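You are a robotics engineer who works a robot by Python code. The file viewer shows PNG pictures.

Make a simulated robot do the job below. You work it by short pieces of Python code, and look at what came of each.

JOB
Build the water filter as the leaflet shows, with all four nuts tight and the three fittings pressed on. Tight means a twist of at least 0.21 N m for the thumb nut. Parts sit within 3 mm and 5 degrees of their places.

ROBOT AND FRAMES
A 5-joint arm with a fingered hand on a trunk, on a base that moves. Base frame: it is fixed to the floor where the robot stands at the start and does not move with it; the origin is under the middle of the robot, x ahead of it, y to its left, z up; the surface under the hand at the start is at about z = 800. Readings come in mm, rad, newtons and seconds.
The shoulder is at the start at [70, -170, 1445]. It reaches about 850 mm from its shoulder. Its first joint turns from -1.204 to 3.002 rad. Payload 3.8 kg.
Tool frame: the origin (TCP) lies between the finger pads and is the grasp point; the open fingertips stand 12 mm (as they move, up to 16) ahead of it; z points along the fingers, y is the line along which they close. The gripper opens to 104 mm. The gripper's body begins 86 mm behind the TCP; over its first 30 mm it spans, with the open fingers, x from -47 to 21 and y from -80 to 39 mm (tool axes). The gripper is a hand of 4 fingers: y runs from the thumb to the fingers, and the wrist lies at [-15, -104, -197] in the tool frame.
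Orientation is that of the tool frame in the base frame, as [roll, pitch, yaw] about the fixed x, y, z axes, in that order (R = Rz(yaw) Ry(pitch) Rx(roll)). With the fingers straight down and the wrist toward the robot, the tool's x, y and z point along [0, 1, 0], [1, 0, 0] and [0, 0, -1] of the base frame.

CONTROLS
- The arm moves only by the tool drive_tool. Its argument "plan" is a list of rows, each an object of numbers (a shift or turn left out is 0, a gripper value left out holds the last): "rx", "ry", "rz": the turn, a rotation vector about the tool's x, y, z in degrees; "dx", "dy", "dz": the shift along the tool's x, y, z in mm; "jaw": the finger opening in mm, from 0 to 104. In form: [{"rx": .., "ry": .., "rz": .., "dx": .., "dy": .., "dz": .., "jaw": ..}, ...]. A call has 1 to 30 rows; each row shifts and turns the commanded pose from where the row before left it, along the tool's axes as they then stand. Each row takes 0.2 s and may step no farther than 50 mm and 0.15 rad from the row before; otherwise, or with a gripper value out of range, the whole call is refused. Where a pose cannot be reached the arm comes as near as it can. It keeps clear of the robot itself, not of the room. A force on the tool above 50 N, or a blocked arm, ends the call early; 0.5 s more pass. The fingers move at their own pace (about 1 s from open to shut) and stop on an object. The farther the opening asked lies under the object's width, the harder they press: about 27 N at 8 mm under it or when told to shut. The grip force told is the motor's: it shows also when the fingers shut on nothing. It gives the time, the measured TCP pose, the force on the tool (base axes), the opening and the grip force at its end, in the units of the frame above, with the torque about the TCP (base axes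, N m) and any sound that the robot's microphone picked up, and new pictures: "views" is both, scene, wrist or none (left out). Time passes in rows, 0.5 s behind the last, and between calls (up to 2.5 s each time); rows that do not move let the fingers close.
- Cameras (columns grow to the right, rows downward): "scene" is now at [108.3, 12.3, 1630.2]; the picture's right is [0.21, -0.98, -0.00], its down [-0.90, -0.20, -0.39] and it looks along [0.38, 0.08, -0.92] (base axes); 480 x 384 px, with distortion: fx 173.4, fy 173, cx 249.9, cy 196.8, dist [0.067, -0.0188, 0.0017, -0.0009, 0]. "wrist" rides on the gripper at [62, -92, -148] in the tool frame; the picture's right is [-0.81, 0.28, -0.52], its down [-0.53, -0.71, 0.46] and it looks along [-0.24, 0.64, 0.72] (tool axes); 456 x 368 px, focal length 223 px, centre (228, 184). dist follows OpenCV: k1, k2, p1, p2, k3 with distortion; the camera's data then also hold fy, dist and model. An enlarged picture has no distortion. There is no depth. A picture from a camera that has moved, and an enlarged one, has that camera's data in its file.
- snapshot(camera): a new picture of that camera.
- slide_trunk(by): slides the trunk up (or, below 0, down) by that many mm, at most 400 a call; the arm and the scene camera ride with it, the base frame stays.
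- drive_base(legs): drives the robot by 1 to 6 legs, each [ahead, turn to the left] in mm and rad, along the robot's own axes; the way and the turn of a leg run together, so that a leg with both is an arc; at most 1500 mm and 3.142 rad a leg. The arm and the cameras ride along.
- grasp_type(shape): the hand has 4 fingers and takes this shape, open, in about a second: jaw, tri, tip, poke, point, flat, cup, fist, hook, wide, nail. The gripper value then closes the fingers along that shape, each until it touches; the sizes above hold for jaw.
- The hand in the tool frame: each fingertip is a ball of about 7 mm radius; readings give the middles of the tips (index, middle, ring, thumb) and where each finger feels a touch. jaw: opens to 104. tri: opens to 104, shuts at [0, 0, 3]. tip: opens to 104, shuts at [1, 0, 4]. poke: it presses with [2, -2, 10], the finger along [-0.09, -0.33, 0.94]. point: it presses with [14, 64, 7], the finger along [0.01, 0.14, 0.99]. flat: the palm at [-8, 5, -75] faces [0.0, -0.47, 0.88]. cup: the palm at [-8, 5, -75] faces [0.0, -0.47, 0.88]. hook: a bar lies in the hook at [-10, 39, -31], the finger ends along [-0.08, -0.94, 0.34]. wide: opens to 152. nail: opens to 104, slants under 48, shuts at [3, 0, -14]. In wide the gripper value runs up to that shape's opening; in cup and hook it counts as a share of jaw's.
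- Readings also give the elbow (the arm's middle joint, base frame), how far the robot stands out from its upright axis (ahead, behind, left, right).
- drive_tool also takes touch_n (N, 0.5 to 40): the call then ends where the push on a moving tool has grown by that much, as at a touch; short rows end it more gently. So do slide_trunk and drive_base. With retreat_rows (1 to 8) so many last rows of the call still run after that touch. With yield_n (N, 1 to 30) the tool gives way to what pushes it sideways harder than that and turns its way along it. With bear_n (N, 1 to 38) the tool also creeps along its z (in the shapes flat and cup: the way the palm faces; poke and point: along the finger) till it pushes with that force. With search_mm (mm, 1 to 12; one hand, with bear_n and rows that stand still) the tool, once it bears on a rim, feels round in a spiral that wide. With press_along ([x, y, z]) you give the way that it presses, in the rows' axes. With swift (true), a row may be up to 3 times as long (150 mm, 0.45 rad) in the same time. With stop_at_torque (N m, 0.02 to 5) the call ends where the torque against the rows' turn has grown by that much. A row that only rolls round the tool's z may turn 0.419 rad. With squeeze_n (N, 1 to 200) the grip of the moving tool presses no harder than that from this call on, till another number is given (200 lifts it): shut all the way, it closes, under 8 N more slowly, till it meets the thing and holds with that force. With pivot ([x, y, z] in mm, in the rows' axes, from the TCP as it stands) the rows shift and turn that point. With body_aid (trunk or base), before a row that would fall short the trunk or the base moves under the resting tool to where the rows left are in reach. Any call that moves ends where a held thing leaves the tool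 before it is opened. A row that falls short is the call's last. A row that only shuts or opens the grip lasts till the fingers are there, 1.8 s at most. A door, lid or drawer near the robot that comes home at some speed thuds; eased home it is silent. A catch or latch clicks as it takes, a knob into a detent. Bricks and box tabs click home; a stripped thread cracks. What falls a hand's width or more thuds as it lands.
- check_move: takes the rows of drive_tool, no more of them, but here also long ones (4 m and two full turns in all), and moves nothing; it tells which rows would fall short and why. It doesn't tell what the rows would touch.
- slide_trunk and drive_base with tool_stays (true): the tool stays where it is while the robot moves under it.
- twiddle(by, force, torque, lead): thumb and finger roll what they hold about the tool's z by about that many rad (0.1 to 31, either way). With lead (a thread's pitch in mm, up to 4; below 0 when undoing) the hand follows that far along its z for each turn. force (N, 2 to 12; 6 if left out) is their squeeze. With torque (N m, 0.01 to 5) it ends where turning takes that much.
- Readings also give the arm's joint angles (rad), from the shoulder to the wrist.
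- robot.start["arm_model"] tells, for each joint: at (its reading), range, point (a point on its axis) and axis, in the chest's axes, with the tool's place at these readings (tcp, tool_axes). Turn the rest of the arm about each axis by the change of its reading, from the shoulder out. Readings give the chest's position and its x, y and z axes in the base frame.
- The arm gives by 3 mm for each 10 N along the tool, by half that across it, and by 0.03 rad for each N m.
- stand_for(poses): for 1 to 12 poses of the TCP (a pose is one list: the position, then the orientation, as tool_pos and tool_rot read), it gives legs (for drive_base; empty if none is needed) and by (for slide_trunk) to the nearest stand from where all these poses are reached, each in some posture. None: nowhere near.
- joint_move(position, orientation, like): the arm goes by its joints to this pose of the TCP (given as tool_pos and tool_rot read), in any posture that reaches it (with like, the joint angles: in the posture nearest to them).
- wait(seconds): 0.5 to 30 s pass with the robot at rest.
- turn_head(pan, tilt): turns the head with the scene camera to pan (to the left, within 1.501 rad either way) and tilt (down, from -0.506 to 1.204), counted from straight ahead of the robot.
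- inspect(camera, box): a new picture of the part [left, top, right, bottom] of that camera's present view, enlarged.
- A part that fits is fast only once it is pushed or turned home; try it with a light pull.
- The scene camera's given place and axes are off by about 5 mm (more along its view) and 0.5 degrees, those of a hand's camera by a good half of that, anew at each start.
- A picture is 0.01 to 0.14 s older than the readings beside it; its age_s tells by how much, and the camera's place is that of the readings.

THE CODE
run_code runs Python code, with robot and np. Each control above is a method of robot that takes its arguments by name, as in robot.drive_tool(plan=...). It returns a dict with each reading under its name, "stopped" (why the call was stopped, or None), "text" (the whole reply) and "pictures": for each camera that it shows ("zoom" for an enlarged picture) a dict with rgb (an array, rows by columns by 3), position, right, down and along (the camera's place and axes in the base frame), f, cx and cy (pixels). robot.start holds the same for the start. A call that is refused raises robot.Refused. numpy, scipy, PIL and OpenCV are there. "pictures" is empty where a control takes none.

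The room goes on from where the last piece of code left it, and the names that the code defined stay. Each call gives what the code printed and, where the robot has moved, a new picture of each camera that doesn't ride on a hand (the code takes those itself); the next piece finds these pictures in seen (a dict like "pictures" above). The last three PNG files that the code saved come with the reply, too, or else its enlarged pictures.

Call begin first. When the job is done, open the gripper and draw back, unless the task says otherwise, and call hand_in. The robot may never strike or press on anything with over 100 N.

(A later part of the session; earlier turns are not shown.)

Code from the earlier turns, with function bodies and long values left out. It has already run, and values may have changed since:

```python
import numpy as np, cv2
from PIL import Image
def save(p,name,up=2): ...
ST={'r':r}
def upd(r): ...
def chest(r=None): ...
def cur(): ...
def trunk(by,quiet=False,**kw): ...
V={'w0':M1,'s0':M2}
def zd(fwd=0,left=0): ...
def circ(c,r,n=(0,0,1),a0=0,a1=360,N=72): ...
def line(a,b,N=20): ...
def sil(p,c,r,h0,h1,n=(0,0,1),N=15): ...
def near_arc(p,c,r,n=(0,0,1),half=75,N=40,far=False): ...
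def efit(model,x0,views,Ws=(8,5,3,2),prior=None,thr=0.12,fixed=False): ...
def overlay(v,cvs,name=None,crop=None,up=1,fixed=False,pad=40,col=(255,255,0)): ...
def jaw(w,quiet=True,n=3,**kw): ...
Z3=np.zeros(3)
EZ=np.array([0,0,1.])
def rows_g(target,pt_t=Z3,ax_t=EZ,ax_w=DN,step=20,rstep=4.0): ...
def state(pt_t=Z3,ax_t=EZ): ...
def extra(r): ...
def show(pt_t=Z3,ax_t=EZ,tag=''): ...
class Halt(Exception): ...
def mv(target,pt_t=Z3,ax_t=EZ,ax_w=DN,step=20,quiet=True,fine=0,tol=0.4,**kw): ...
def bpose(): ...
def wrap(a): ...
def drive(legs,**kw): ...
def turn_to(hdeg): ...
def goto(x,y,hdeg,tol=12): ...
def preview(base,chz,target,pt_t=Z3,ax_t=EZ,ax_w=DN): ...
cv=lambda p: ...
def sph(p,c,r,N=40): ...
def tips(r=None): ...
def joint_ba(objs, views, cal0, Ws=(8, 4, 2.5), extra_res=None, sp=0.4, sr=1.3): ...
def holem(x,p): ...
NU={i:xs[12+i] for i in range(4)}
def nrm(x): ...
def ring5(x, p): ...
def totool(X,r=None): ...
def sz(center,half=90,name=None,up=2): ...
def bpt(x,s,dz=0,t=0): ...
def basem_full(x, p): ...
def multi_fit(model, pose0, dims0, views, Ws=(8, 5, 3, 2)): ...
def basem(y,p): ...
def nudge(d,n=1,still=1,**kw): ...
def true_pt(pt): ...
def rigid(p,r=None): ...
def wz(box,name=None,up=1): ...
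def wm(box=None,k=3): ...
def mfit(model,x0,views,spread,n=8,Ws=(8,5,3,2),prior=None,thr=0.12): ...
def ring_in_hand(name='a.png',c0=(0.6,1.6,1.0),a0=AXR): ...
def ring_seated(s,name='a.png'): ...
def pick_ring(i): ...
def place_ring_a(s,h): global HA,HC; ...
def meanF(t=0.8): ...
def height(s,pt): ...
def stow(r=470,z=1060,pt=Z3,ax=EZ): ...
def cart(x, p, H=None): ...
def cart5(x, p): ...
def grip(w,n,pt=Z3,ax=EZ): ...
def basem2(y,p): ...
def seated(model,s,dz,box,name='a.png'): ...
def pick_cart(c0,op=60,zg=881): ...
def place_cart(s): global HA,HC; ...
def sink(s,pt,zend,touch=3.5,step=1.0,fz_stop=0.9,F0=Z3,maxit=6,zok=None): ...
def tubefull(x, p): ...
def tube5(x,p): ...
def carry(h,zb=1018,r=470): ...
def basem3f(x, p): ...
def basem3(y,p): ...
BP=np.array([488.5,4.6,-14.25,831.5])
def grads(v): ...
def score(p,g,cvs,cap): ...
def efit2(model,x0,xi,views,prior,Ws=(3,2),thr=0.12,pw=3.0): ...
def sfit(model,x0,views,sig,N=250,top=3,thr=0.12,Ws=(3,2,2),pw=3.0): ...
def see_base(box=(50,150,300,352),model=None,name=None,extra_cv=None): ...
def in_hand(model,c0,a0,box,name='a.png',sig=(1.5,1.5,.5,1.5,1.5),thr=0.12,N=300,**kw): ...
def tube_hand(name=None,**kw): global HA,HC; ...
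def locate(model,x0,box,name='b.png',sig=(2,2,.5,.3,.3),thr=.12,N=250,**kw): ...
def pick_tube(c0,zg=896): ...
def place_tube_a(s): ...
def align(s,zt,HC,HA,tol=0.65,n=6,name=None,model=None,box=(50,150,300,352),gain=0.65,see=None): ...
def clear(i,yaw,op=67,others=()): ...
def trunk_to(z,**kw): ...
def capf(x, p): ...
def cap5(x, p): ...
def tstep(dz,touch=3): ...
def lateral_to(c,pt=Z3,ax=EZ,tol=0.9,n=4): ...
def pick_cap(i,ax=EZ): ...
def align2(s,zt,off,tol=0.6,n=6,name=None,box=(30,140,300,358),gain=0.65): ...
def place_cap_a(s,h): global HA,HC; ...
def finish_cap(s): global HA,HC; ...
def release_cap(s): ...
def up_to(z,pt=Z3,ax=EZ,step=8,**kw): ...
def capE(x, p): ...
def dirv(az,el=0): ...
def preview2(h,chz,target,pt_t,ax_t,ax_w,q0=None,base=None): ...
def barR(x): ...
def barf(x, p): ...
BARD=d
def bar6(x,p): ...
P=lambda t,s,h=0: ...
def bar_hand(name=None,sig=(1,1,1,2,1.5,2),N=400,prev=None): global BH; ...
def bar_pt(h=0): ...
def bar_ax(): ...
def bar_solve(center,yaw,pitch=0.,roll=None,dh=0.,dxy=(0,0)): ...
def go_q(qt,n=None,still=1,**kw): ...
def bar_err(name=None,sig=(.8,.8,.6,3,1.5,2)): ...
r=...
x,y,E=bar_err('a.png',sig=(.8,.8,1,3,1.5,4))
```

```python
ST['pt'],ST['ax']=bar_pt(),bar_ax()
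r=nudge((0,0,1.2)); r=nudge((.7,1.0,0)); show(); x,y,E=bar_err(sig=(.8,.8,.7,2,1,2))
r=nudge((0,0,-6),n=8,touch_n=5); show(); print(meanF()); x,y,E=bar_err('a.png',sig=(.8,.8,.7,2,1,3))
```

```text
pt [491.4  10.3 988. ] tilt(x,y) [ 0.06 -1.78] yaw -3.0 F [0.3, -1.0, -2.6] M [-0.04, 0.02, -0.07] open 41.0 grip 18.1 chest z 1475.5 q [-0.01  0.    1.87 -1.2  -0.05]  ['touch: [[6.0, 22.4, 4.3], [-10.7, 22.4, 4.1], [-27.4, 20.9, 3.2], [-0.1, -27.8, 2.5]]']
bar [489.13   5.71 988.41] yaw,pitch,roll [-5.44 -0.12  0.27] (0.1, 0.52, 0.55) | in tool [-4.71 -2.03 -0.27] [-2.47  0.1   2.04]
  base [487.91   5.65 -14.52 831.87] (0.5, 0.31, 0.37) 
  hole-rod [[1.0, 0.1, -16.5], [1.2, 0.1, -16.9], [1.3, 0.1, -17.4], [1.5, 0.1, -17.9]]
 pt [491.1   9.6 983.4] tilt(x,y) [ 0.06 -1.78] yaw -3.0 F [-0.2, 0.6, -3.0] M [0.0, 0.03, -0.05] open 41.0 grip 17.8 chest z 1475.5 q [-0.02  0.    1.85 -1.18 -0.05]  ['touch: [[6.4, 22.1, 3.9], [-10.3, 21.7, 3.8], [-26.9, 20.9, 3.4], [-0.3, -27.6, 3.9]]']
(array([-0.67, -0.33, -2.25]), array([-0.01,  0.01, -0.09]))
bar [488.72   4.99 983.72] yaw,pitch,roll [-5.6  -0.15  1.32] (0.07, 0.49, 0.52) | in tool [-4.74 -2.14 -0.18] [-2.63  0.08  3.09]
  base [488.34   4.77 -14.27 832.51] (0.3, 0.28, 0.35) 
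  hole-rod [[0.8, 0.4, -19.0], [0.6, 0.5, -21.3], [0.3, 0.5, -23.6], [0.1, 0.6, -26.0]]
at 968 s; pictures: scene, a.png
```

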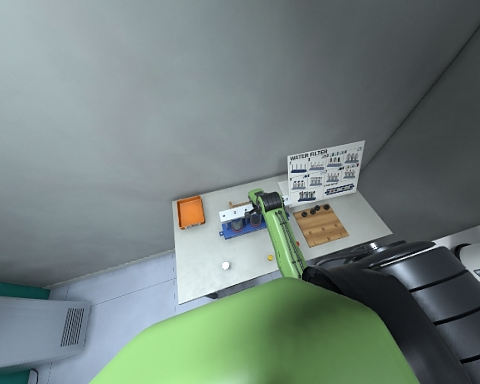

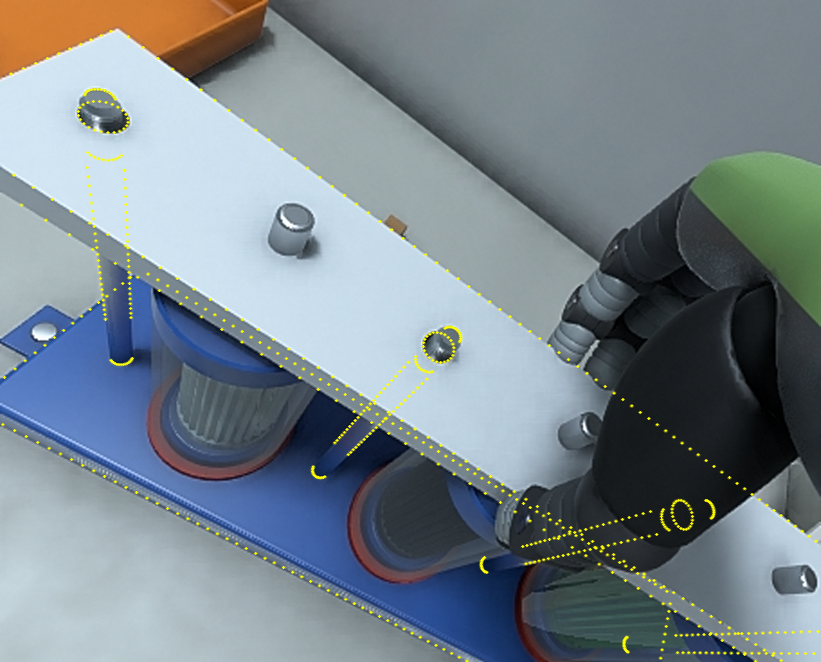

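```python
r=nudge((-.7,-.2,0)); r=nudge((0,0,-4),n=6,touch_n=5); show(); print(meanF()); x,y,E=bar_err('a.png',sig=(.8,.8,.7,2,1,3))
```

```text
pt [491.2   7.9 977.9] tilt(x,y) [ 0.1 -1.9] yaw -3.1 F [-0.2, 1.9, -2.0] M [-0.06, -0.01, -0.05] open 41.0 grip 18.7 chest z 1475.5 q [-0.02  0.01  1.83 -1.17 -0.05]  ['touch: [[5.9, 21.3, 4.0], [-9.1, 22.2, 4.4], [-27.1, 20.4, 2.9], [0.4, -28.0, 2.1]]']
(array([ 0.3 ,  2.04, -1.9 ]), array([-0.06, -0.06,  0.  ]))
bar [488.98   3.51 978.09] yaw,pitch,roll [-5.58 -0.22  0.21] (0.05, 0.5, 0.53) | in tool [-4.51 -1.98 -0.04] [-2.51  0.08  2.26]
  base [488.58   4.15 -14.4  831.68] (0.46, 0.32, 0.46) 
  hole-rod [[0.7, -0.6, -26.7], [0.5, -0.6, -27.1], [0.4, -0.6, -27.5], [0.2, -0.6, -27.8]]
at 971 s; pictures: scene, a.png
```

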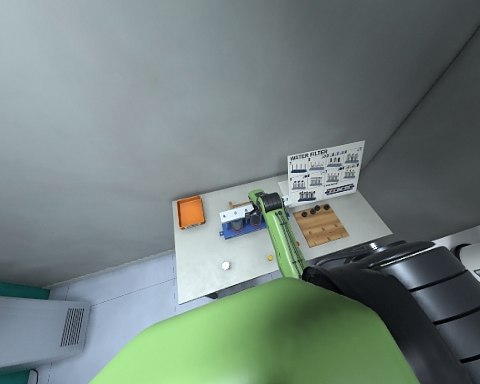

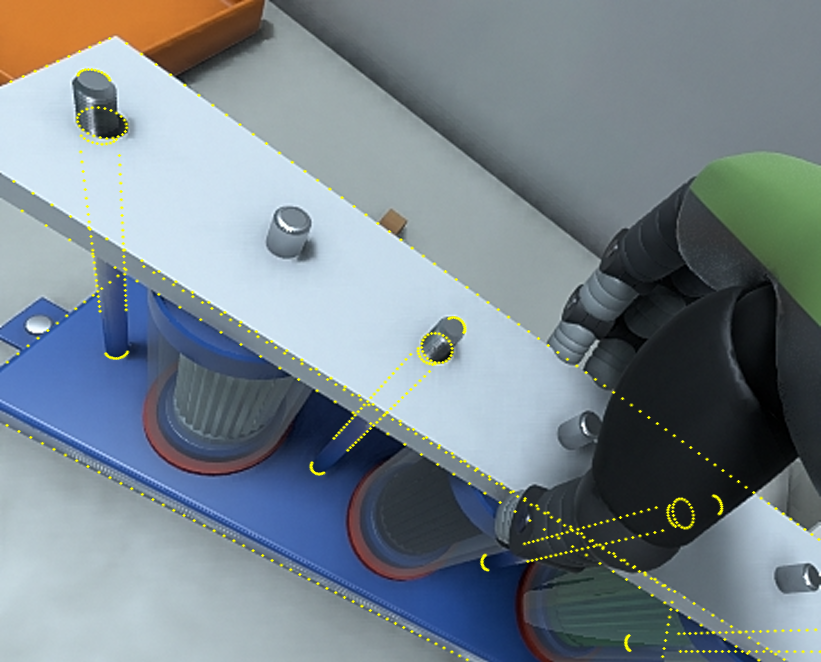

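```python
r=nudge((-.2,.5,-5),n=8,touch_n=5); show(); print(meanF()); x,y,E=bar_err(sig=(.8,.8,.7,2,1,2))
if E[:,2].max()<-28.5:
    jaw(68); nudge((0,0,50),n=10,touch_n=5); show()
    z=wz([0,80,330,346]); y,q=sfit(basem3,BP,[z],[1,1,.25,.5],N=150); x,q2=sfit(bar6,np.r_[bpt(y,0,143.5),y[2],0,0],[z],[.7,.7,1,.5,.5,.5]); print(x[:3]-bpt(y,0),x[3:]-[y[2],0,0],q,q2)
    overlay(z,lambda p:bar6(x,p),'a.png',up=1.8)
```

```text
pt [490.7   8.6 975.9] tilt(x,y) [-0.   -1.89] yaw -2.9 F [0.2, 1.3, -1.5] M [-0.01, -0.05, 0.05] open 38.5 grip 17.9 chest z 1475.4 q [-0.02  0.01  1.83 -1.16 -0.05] STOP stopped in row 7: the force on the tool changed by as much as was asked; the commanded pose now lies on the row's line, as far along as the tool got ['touch: [[4.1, 23.1, 3.2], [-11.0, 23.1, 2.8], [-26.4, 21.6, 3.7], [-0.7, -27.7, 2.9]]', "stopped in row 7: the force on the tool changed by as much as was asked; the commanded pose now lies on the row's line, as far along as the tool got"]
(array([-0.36, -0.16,  0.18]), array([-0.07, -0.08,  0.01]))
bar [489.34   3.99 976.41] yaw,pitch,roll [-5.64  0.05 -0.12] (0.08, 0.53, 0.52) | in tool [-4.78 -1.31  0.13] [-2.67  0.57  1.7 ]
  base [489.01   4.47 -14.24 831.09] (0.5, 0.33, 0.43) 
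  hole-rod [[0.8, -0.5, -28.7], [0.5, -0.5, -28.5], [0.1, -0.5, -28.3], [-0.2, -0.4, -28.1]]
at 974 s; pictures: scene, 1175_zoom.png
```

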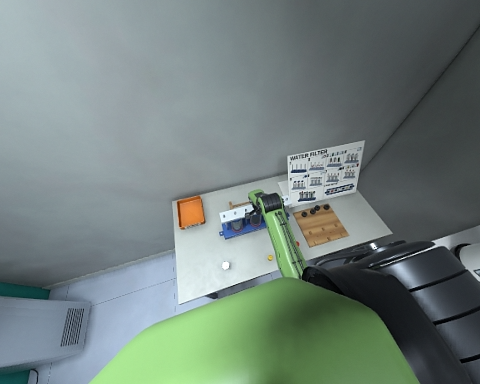

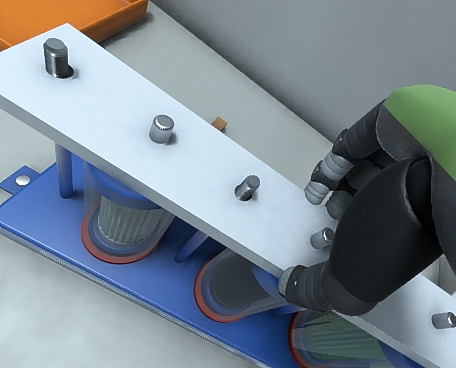

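```python
jaw(68); nudge((0,0,55),n=10,touch_n=5); show()
z=wz([0,80,330,346]); y,q=sfit(basem3,BP,[z],[1,1,.25,.5],N=150); x,q2=sfit(bar6,np.r_[bpt(y,0,144.5),y[2],0,0],[z],[.7,.7,1,.5,.5,.5]); print(x[:3]-bpt(y,0),x[3:]-[y[2],0,0],q,q2)
up_to(1050); mv([380,-20,1050]); trunk(-60,True); mv([390,-60,960],ax_w=zd(35,0),step=10,quiet=False)
V['w19']=wm([0,0,330,330]); save(V['w19'],'a.png',1)
```

```text
pt [ 490.1    7.3 1031.2] tilt(x,y) [ 0.05 -1.9 ] yaw -2.9 F [0.5, 0.4, -0.2] M [0.01, -0.01, -0.01] open 69.4 grip 0.0 chest z 1475.5 q [ 0.02  0.01  1.99 -1.36 -0.05]  
[  0.78  -0.56 144.99] [-0.05 -0.02 -0.11] (0.43, 0.35, 0.42) (0.1, 0.73, 0.72)
 pt [388.6 -58.9 960. ] tilt(x,y) [32.73  0.05] yaw 5.6 F [-0.1, -0.4, 0.9] M [0.01, 0.02, 0.0] open 69.4 grip 0.1 chest z 1416.9 q [-0.6   0.44  2.   -0.12  0.33]
at 985 s; pictures: scene, a.png
```

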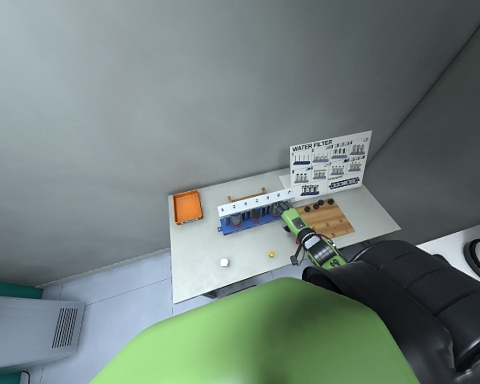

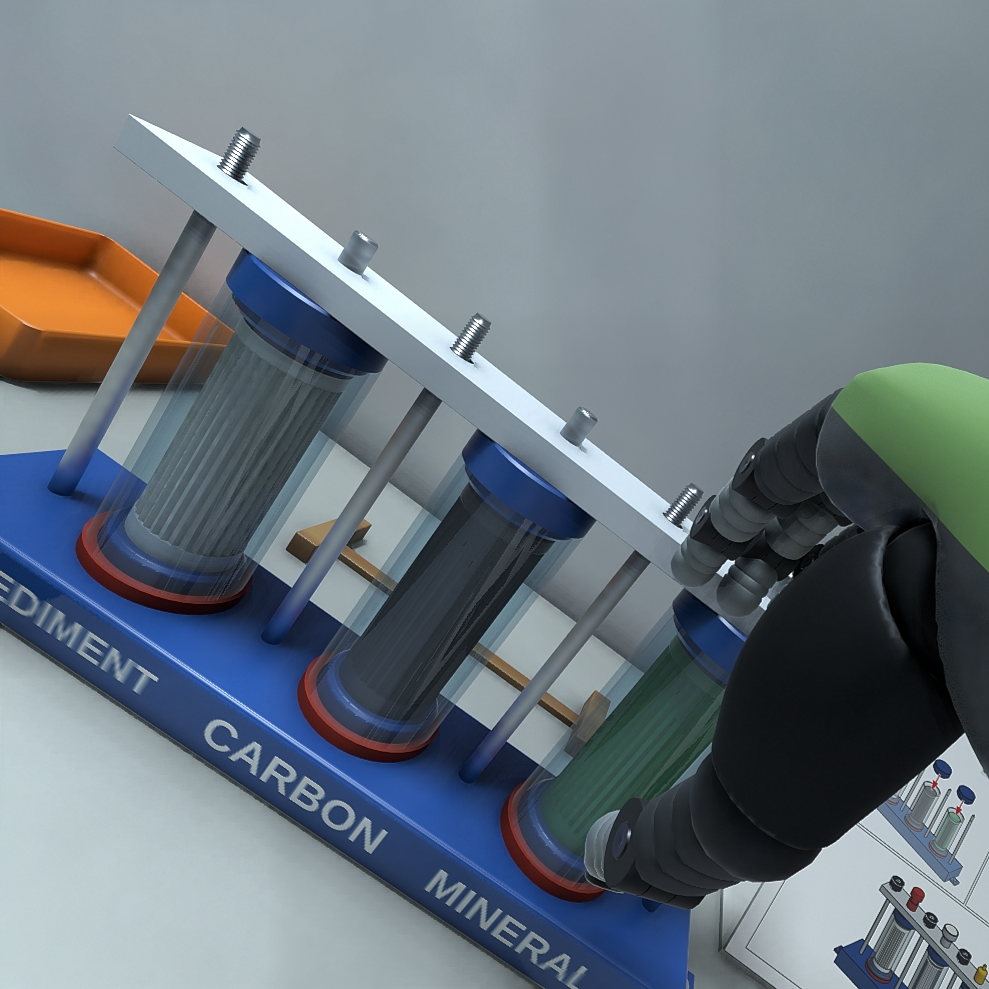

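```python
a=wz([60,70,136,131]);b_=wz([140,130,216,191]);c_=wz([42,20,118,81]);d_=wz([195,170,271,231])
Image.fromarray(np.vstack([np.hstack([a['rgb'],b_['rgb']]),np.hstack([c_['rgb'],d_['rgb']])])).resize((1368,1104),Image.BICUBIC).save('a.png')
```

```text
at 985 s; pictures: a.png
```

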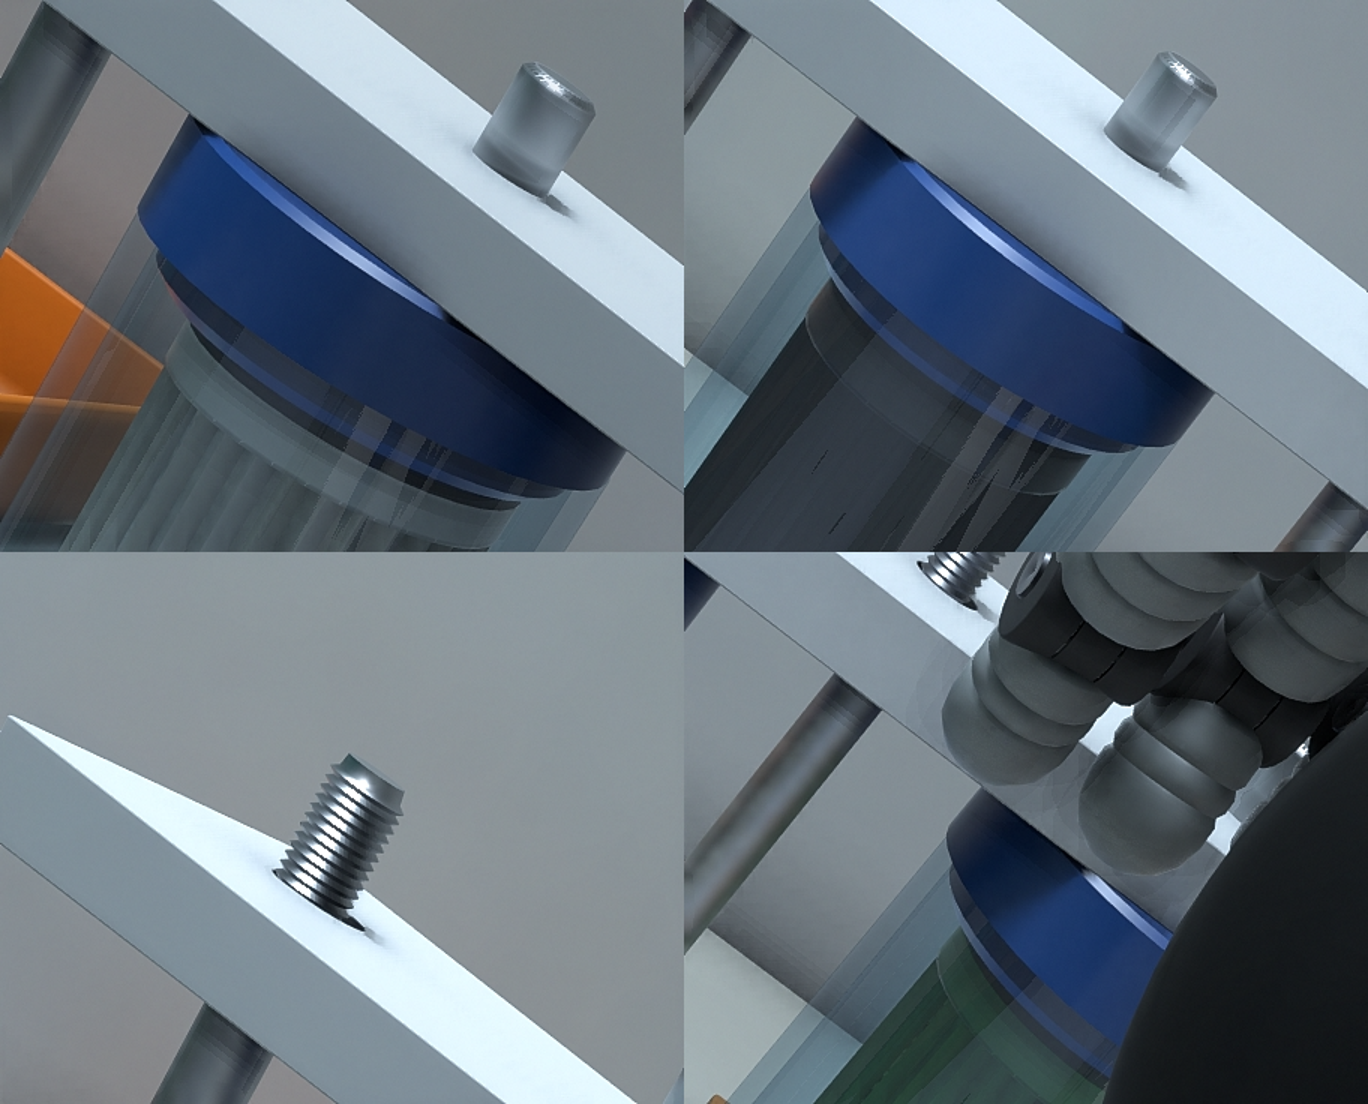

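```python
mv([380,-40,1030],ax_w=zd(15,0)); trunk_to(1470); stow(r=420,z=1070); upd(robot.grasp_type(shape='tip')); jaw(44)
goto(35,45,-22)
mv([*NU[0][:2],1040]); trunk_to(1420); mv([NU[0][0]-15,NU[0][1]-10,875],quiet=False)
V['w20']=wm([100,130,300,330],4); save(V['w20'],'a.png',1.2)
```

```text
base [31.3 46.2] -21.03 [30.3, 50.4, -0.369]
 pt [ 418.2 -273.8  875. ] tilt(x,y) [-0.34  0.01] yaw -21.7 F [0.1, 0.4, 0.0] M [-0.05, -0.01, -0.01] open 43.8 grip 0.0 chest z 1418.9 q [-0.04  0.01  1.7  -1.02  0.02]
at 1008 s; pictures: scene, a.png
```

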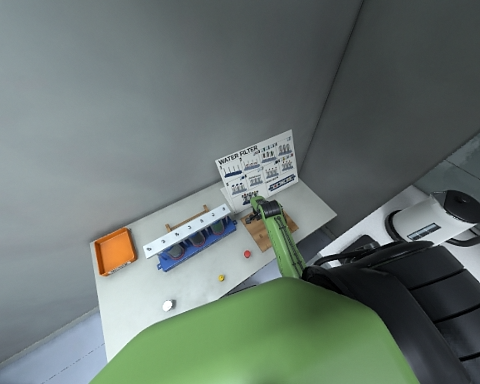

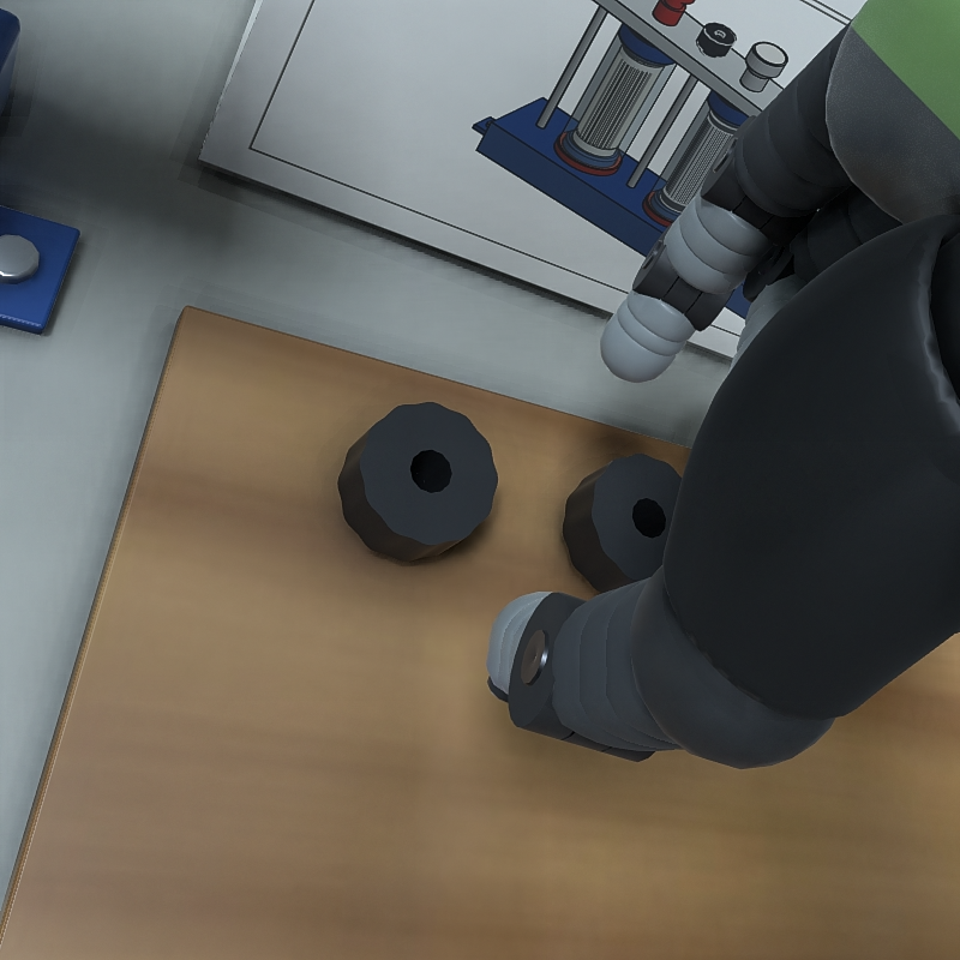

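```python
def nutf(x,p): # top centre, rh, ro, h
    return [circ(x[:3],x[3],N=40),circ(x[:3],x[4],N=96),near_arc(p,x[:3]-np.array([0,0,x[5]]),x[4],half=70,N=40)]
x,q=efit(nutf,[*NU[0][:2],827,4.25,14.5,15],[V['w20']],Ws=(14,9,6,5),prior=[3,3,.02,1,1,4]); print(x,q); XN=x
a=overlay(V['w20'],lambda p:nutf(x,p),crop=[260,320,440,490],up=3)
n0=np.array([429.4,-267.25,826.8]); b_=overlay(V['w3'],lambda p:nutf(np.r_[n0,x[3:]],p)+[near_arc(p,n0-[0,0,18.5],x[4],half=70,N=20)],crop=[625,565,710,650],up=6)
Image.fromarray(np.hstack([a,b_[:a.shape[0]]])).save('a.png')
```

```text
[ 433.66 -264.09  827.      4.34   14.53   13.14] (0.47, 0.8)
at 1008 s; pictures: a.png
```

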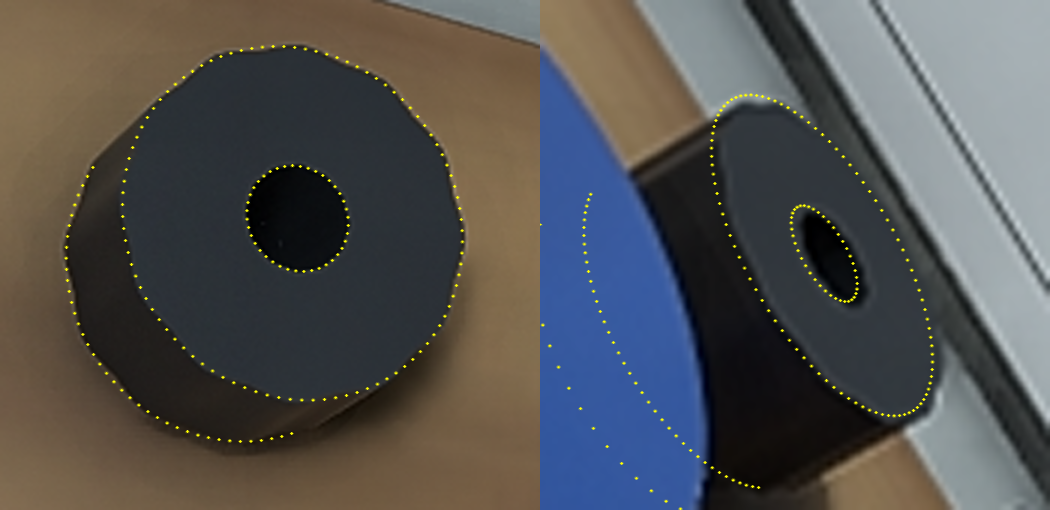

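```python
def nut5(x,p): # top centre
    n=nrm(x[3:5]/100); return [circ(x[:3],4.3,n,N=50),circ(x[:3],14.5,n,N=72),near_arc(p,x[:3]-13.3*n,14.5,n,half=70,N=30)]
NBOX=[175,205,270,282]
def pick_nut(i,op=42):
    jaw(op); mv([*NU[i][:2],870],step=10); mv([*NU[i][:2],850],step=5)
    x,q=locate(nut5,[*NU[i][:2],827,0,0],[150,200,264,292],sig=(2,2,.5,.3,.3)); assert q[2]>.45 and np.linalg.norm(x[:2]-NU[i][:2])<4
    e=x[:3]-(cur()[0]+cur()[1]@np.array([0,1.0,0])); ST['pt'],ST['ax']=Z3,EZ
    nudge(e*[1,1,0]+[0,0,-10],n=4)
    for k in range(3):
        x,q=locate(nut5,x,[150,200,264,292],None,sig=(1.2,1.2,.7,.3,.3),N=150); e=x[:3]-(cur()[0]+cur()[1]@np.array([0,1.0,0])); print('  off',e)
        if np.linalg.norm(e[:2])<0.8: break
        nudge(e*[.8,.8,0])
    r=nudge((0,0,e[2]-3.3),n=12,touch_n=2.5); show(); assert not r['stopped']
    grip(0,9); jaw(0)
    nudge((0,0,30),n=8); show()
    return in_hand(nut5,[0,1,-3.3],EZ,NBOX,sig=(1.2,1.2,1.2,4,4),N=600)
HC,HA=pick_nut(0)
```

```text
located [ 432.24 -264.16  827.39   -0.06    0.03] (0.41, 0.64, 0.87)
located [ 433.16 -264.34  827.87   -0.12    0.07] (0.43, 0.61, 0.9)
  off [ -0.08   0.41 -12.13]
 pt [ 432.  -263.8  824.1] tilt(x,y) [-0.15  0.18] yaw -20.0 F [0.2, 0.1, 0.2] M [0.03, 0.0, 0.0] open 43.2 grip 0.1 chest z 1418.9 q [ 0.01 -0.02  1.46 -0.83 -0.02]  
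grip pt [ 432.1 -263.9  824.3] tilt(x,y) [-0.15  0.18] yaw -20.0 F [-0.8, 0.1, 0.1] M [0.01, -0.05, -0.02] open 25.2 grip 9.7 chest z 1418.9 q [ 0.01 -0.02  1.46 -0.83 -0.02]  ['mean force: [0.03, 0.05, 0.02]', 'touch: [[-0.6, 13.1, 4.5], -, -, [0.3, -15.4, 2.8]]']
 pt [ 430.9 -265.6  854.8] tilt(x,y) [-0.15  0.18] yaw -20.0 F [-0.3, 0.1, -0.5] M [-0.02, 0.01, -0.01] open 25.3 grip 9.2 chest z 1418.9 q [-0.01 -0.02  1.58 -0.94 -0.03]  ['touch: [[-0.1, 12.2, 4.0], -, -, [0.1, -15.0, 2.8]]']
in hand [ 431.35 -266.18  858.36   -1.3     0.14] (0.44, 0.48, 0.72) tool [-0.39  0.61 -3.56] [ 0.12  1.63 99.99]
at 1021 s; pictures: scene, b.png, a.png
```

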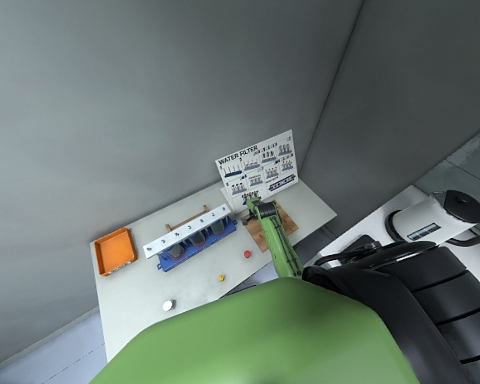

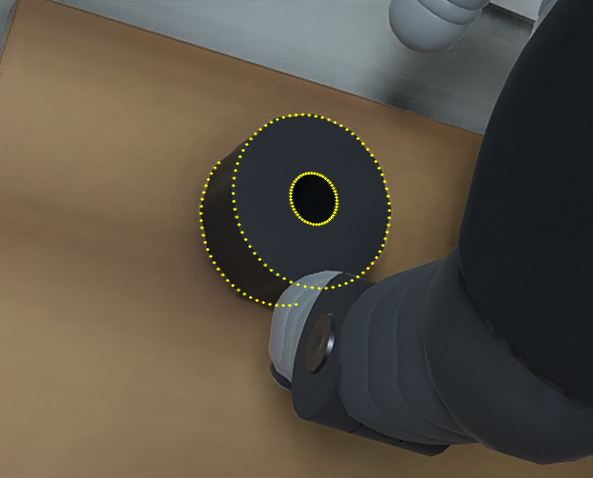

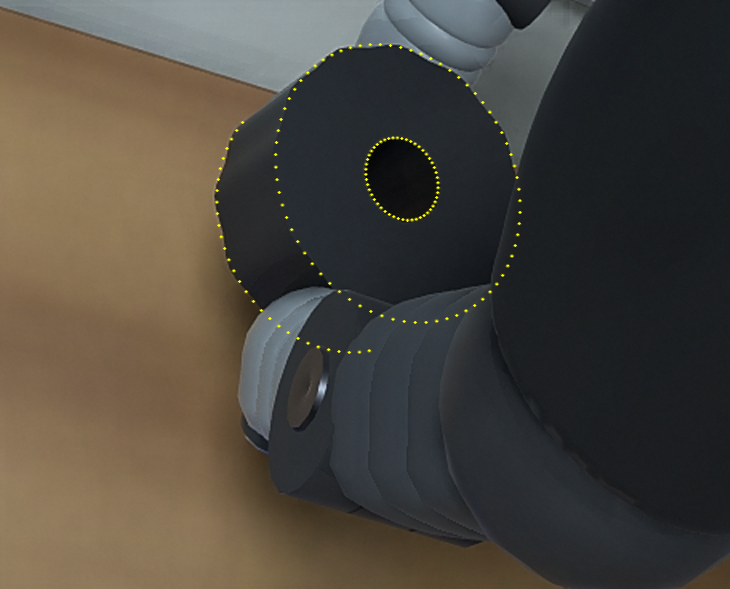

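```python
def head_for(pt,yrel=-154.):
    b=bpose(); d=np.array(pt[:2])-b[:2]; D=np.linalg.norm(d); return np.degrees(np.arctan2(d[1],d[0])-np.arcsin(yrel/D))
def carry_nut(s):
    p,R=cur(); c,Rc=chest(); up_to(900,HC,HA,step=8); trunk_to(1470); t=c+Rc@np.array([435,-160,0]); t[2]=1045
    p,R=cur(); mv([*t[:2],max(p[2],960)],HC,EZ,step=8); mv(t,HC,EZ,step=8); turn_to(head_for(bpt(BP,s)))
    mv(bpt(BP,s,161.7+18+28),HC,EZ,step=8,quiet=False)
carry_nut(-50)
HC,HA=in_hand(nut5,HC,HA,NBOX,None,sig=(1,1,1,3,3),N=400)
z=wz([90,170,290,331],'a.png',2.2)
```

```text
pt [ 483.   -46.4 1038.3] tilt(x,y) [-0.1   0.04] yaw 8.4 F [0.5, -0.3, -0.1] M [0.04, 0.03, 0.01] open 25.7 grip 8.8 chest z 1469.4 q [-0.1  -0.    2.15 -1.41 -0.01]  ['touch: [[-0.7, 13.2, 4.2], -, -, [-0.2, -15.3, 1.6]]']
in hand [ 482.95  -46.25 1038.66   -1.4     0.47] (0.43, 0.47, 0.71) tool [-0.24  0.62 -3.96] [-0.77  1.48 99.99]
at 1031 s; pictures: scene, a.png
```

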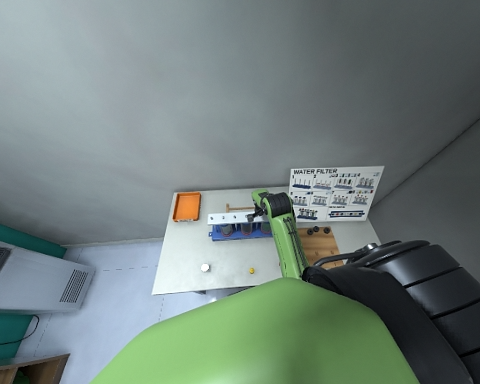

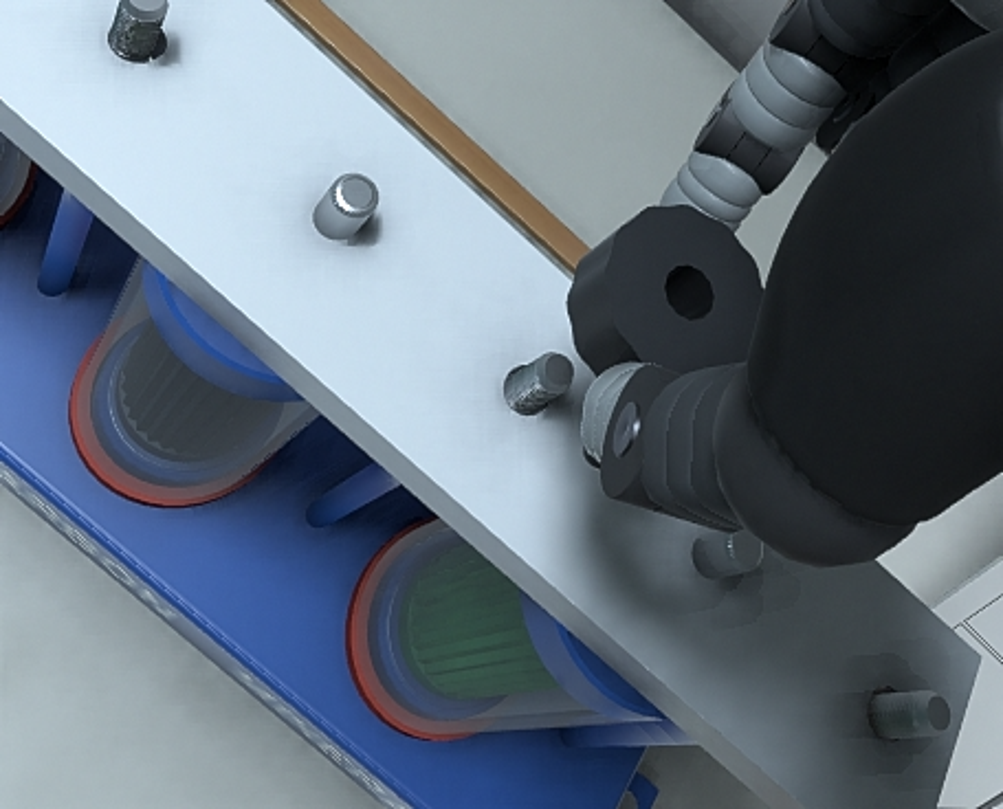

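```python
def topf(x,p,pins=(100,0,-100)): # pose4 (bar top centre, yaw*150) + rp,hp
    L,W,T=BARD[:3]; y=np.array([x[0],x[1],x[2],x[3]]); P=lambda t,s,h=0:bpt(y,s,h,t)
    o=[line(P(W,-L+3),P(W,L-3),90),line(P(-W,-L+3),P(-W,L-3),90),line(P(-W+2,L),P(W-2,L),16),line(P(-W+2,-L),P(W-2,-L),16)]
    for s in pins: o+=[near_arc(p,P(0,s),x[4],half=75,N=16),near_arc(p,P(0,s,x[5]),x[4],half=85,N=16,far=True)]+sil(p,P(0,s),x[4],1,x[5]-1,N=6)
    return o
TP=np.array([489.2,4.1,-14.3,976.5])
V['w21']=wm([20,110,300,340],3)
x,q=sfit(topf,[*TP,4,9],[V['w21']],[1,1,.2,.7,.2,1],N=400); print(x,q); PIN=x[4:]; yb=x[:4]
def rodtip(x,p): return [near_arc(p,x[:3]-[0,0,1.2],3.75,half=88,N=30,far=True)]+sil(p,x[:3],3.85,-3,-14,N=12)
RO={}
for s in (50,-50,-150):
    x0=bpt(yb,s,16.7); xr,q=sfit(rodtip,x0,[V['w21']],[.6,.6,.05],N=100); RO[s]=xr-x0; print(s,xr-x0,q,'rel base',xr-bpt(BP,s,161.7))
overlay(V['w21'],lambda p:topf(x,p)+sum([rodtip(bpt(yb,s,16.7)+RO[s],p) for s in RO],[]),'a.png',up=1.5)
```

```text
[488.19   3.19 -14.22 975.74   4.39  11.96] (0.11, 0.69, 0.72)
50 [-0.98  0.41 -0.  ] (0.22, 0.87, 0.97) rel base [-1.3  -1.   -0.76]
-50 [-0.99  0.76 -0.  ] (0.17, 0.81, 0.95) rel base [-1.29 -0.65 -0.76]
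-150 [-0.65  0.56 -0.  ] (0.35, 0.81, 0.87) rel base [-0.93 -0.86 -0.76]
at 1031 s; pictures: a.png
```

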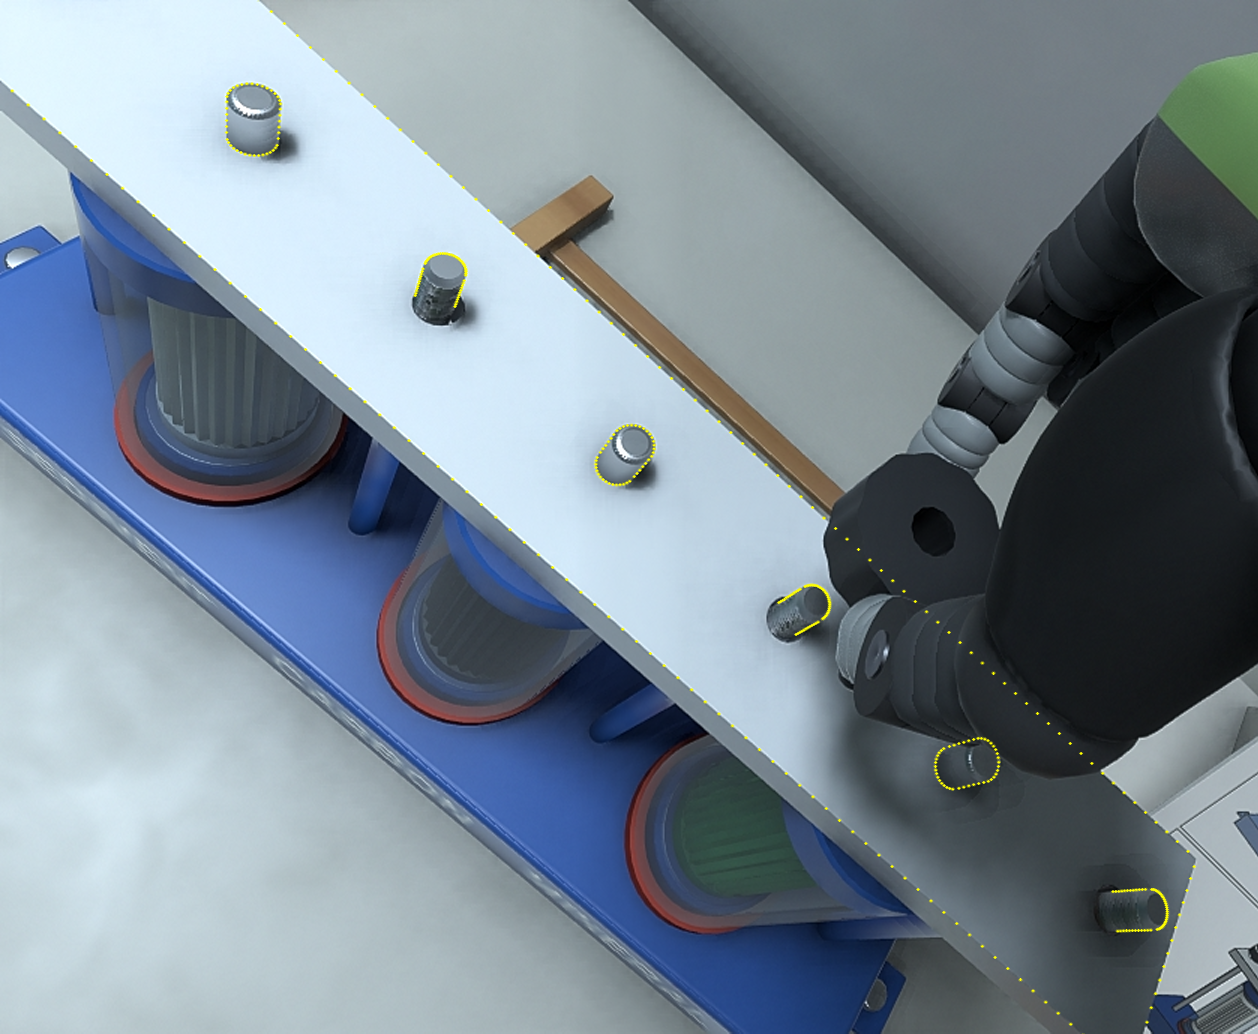

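```python
PINS=[100,0,-100]
def topm(y,p): return topf(np.r_[y,PIN],p,PINS)
def see_top(box=(70,150,300,336),name=None,cv=None):
    z=wz(box); y,q=sfit(topm,TP,[z],[1,1,.25,.7],N=150,top=2)
    if name: overlay(z,lambda p:topm(y,p)+(cv(y,p) if cv else []),name,up=1.6)
    if np.abs(y-TP).max()>3.5: print('bad top fit',y,q); raise Halt()
    ST['zt']=z; return y,q
def align3(s,off,zt,pt,tol=0.5,n=7,name=None,gain=.65,box=(70,150,300,336)):
    ST['pt']=pt
    for it in range(n):
        y,q=see_top(box,name); p,R=cur(); e=bpt(y,s,zt)+np.r_[off[:2],0]-(p+R@pt)
        print(f'  top {y} {q} err {e}')
        if np.linalg.norm(e[:2])<tol and abs(e[2])<1.6: break
        if it<n-1: nudge(e*gain*[1,1,abs(e[2])>1.3],n=max(1,int(np.linalg.norm(e)/2)))
    return y,e
ROFF=np.array([-.9,.6,0]); HN=18.0
def nut_over(s):
    global HC,HA,NB
    ax=(HA+EZ)/2; ax/=np.linalg.norm(ax); NB=HC+HN*HA; ST['ax']=ax
    r=mv(bpt(TP,s,16.7+6)+ROFF,NB,ax,step=4,touch_n=3); assert not r['stopped']
    HC,HA=in_hand(nut5,HC,HA,NBOX,'b.png',sig=(.7,.7,.7,2,2),N=300); NB=HC+HN*HA
    return align3(s,ROFF,16.7+3,NB,name='a.png')
def nut_rel(s,name=None):
    global HC,HA,NB
    HC,HA=in_hand(nut5,HC,HA,NBOX,name,sig=(1,1,1.5,3,3),N=400); NB=HC+HN*HA; y,q=see_top(); p,R=cur(); rel=p+R@NB-bpt(y,s,0)-ROFF
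    print('nut bottom above bar',rel,'tilt',np.degrees((R@HA)[:2])); return rel
nut_over(-50)
r=nudge((0,0,-10),n=14,touch_n=2.5); show(NB,HA); print(meanF()); nut_rel(-50,'b.png')
```

```text
in hand [ 484.    -43.95 1017.35   -0.05   -0.03] (0.45, 0.5, 0.68) tool [-0.11  0.44 -4.25] [-0.28  1.12 99.99]
  top [488.71   3.46 -14.26 976.55] (0.1, 0.41, 0.43) err [-0.94 -1.77 -3.1 ]
  top [488.53   4.   -14.25 976.66] (0.11, 0.41, 0.43) err [-0.62 -0.72 -2.09]
  top [490.8    4.17 -14.24 976.98] (0.11, 0.4, 0.42) err [ 0.56  0.27 -0.87]
  top [490.27   3.78 -14.46 977.03] (0.09, 0.41, 0.42) err [-0.55  0.6  -0.62]
  top [488.84   3.7  -14.28 977.29] (0.17, 0.37, 0.42) err [ 0.45 -0.43 -0.56]
  top [488.77   3.72 -14.17 977.32] (0.14, 0.4, 0.41) err [ 0.42 -0.19 -0.23]
 pt [483.  -46.  987.2] tilt(x,y) [-0.   -0.16] yaw 8.1 F [0.0, -0.2, -0.2] M [-0.01, -0.01, 0.0] open 25.7 grip 8.7 chest z 1469.4 q [-0.13 -0.    2.05 -1.29 -0.01]  ['touch: [[0.2, 12.9, 4.2], -, -, [0.0, -15.5, 1.4]]']
(array([ 0.29, -0.19, -0.03]), array([ 0.03,  0.01, -0.02]))
in hand [ 483.02  -46.07 1005.27   -0.01    0.08] (0.42, 0.47, 0.68) tool [-0.14  0.46 -4.28] [-0.08  1.16 99.99]
nut bottom above bar [ 0.16 -0.65 10.59] tilt [ 0.01 -0.04]
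at 1040 s; pictures: scene, a.png, b.png
```

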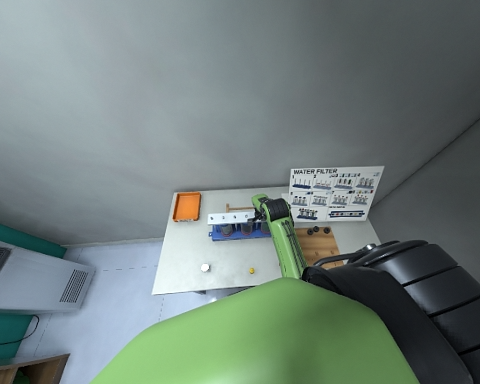

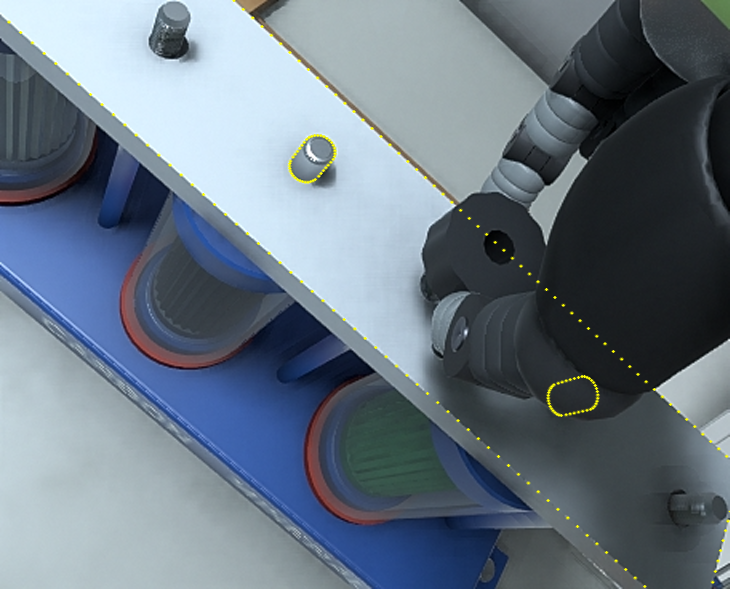

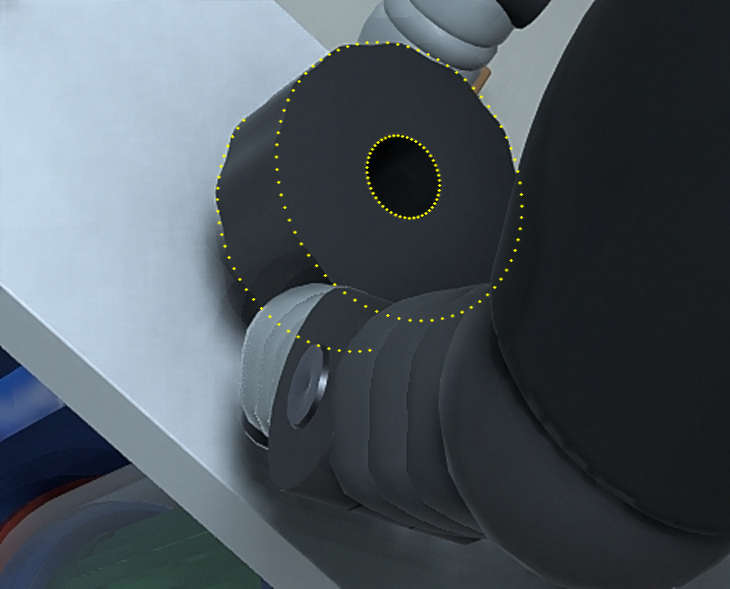

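```python
import inspect as _i
print(NBOX,HN,ST['pt'],ST['ax'],PINS)
rel=nut_rel(-50,'a.png')
p=sz(bpt(TP,-50,15),45,'b.png',2)
```

```text
[175, 205, 270, 282] 18.0 [-0.16  0.64 13.74] [-0.    0.01  1.  ] [100, 0, -100]
in hand [ 483.16  -46.13 1005.06   -0.48   -0.3 ] (0.4, 0.53, 0.68) tool [-0.22  0.59 -4.07] [ 0.23  1.67 99.99]
nut bottom above bar [ 0.34 -0.64 10.44] tilt [0.27 0.17]
at 1040 s; pictures: a.png, b.png
```

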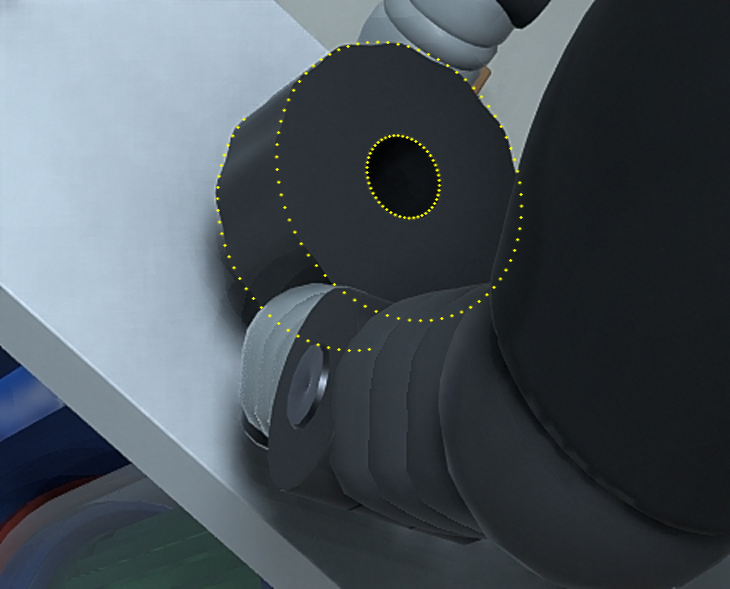

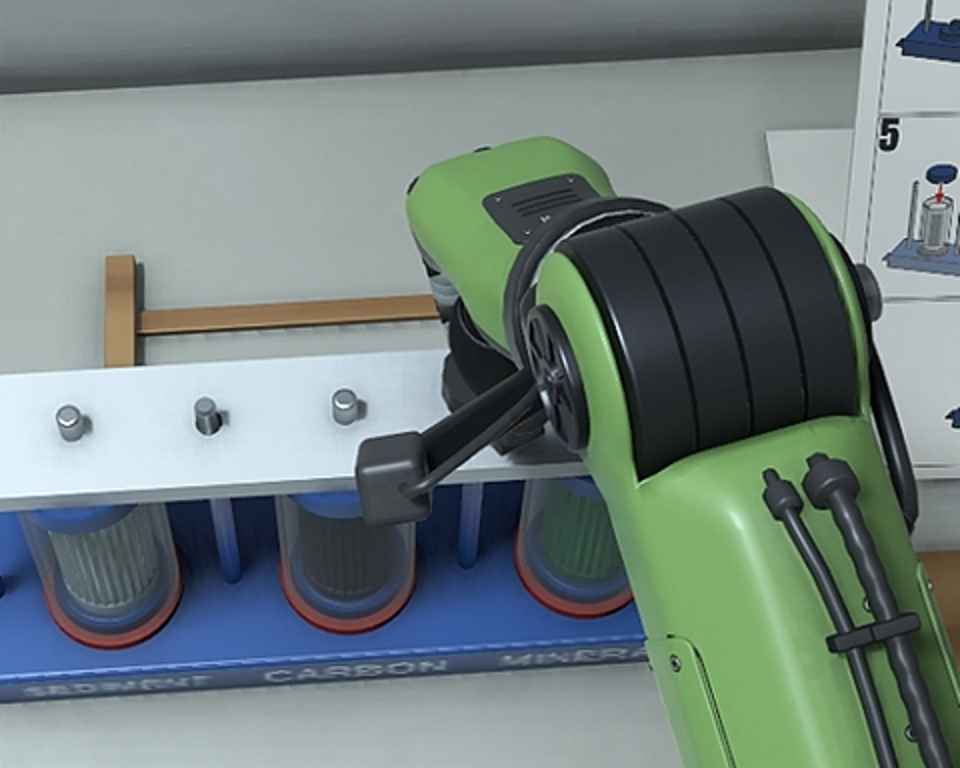

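```python
r=nudge((0,0,-5),n=8,touch_n=2.5); show(); print(meanF())
rel=nut_rel(-50,'a.png')
```

```text
pt [483.5 -45.4 995.4] tilt(x,y) [-0.54 -0.08] yaw 8.1 F [1.4, 0.9, -0.1] M [0.0, 0.0, -0.02] open 25.6 grip 8.8 chest z 1469.4 q [-0.13 -0.    2.04 -1.27 -0.01]  ['touch: [[-0.3, 12.6, 4.4], -, -, [-0.1, -14.5, 1.5]]']
(array([1.  , 0.39, 0.19]), array([-0.07, -0.01,  0.  ]))
in hand [484.01 -45.31 999.66  -1.03   0.02] (0.46, 0.5, 0.65) tool [-0.09  0.56 -4.37] [-0.16  1.97 99.98]
nut bottom above bar [ 0.25 -0.53  5.3 ] tilt [ 0.59 -0.01]
at 1043 s; pictures: scene, a.png
```

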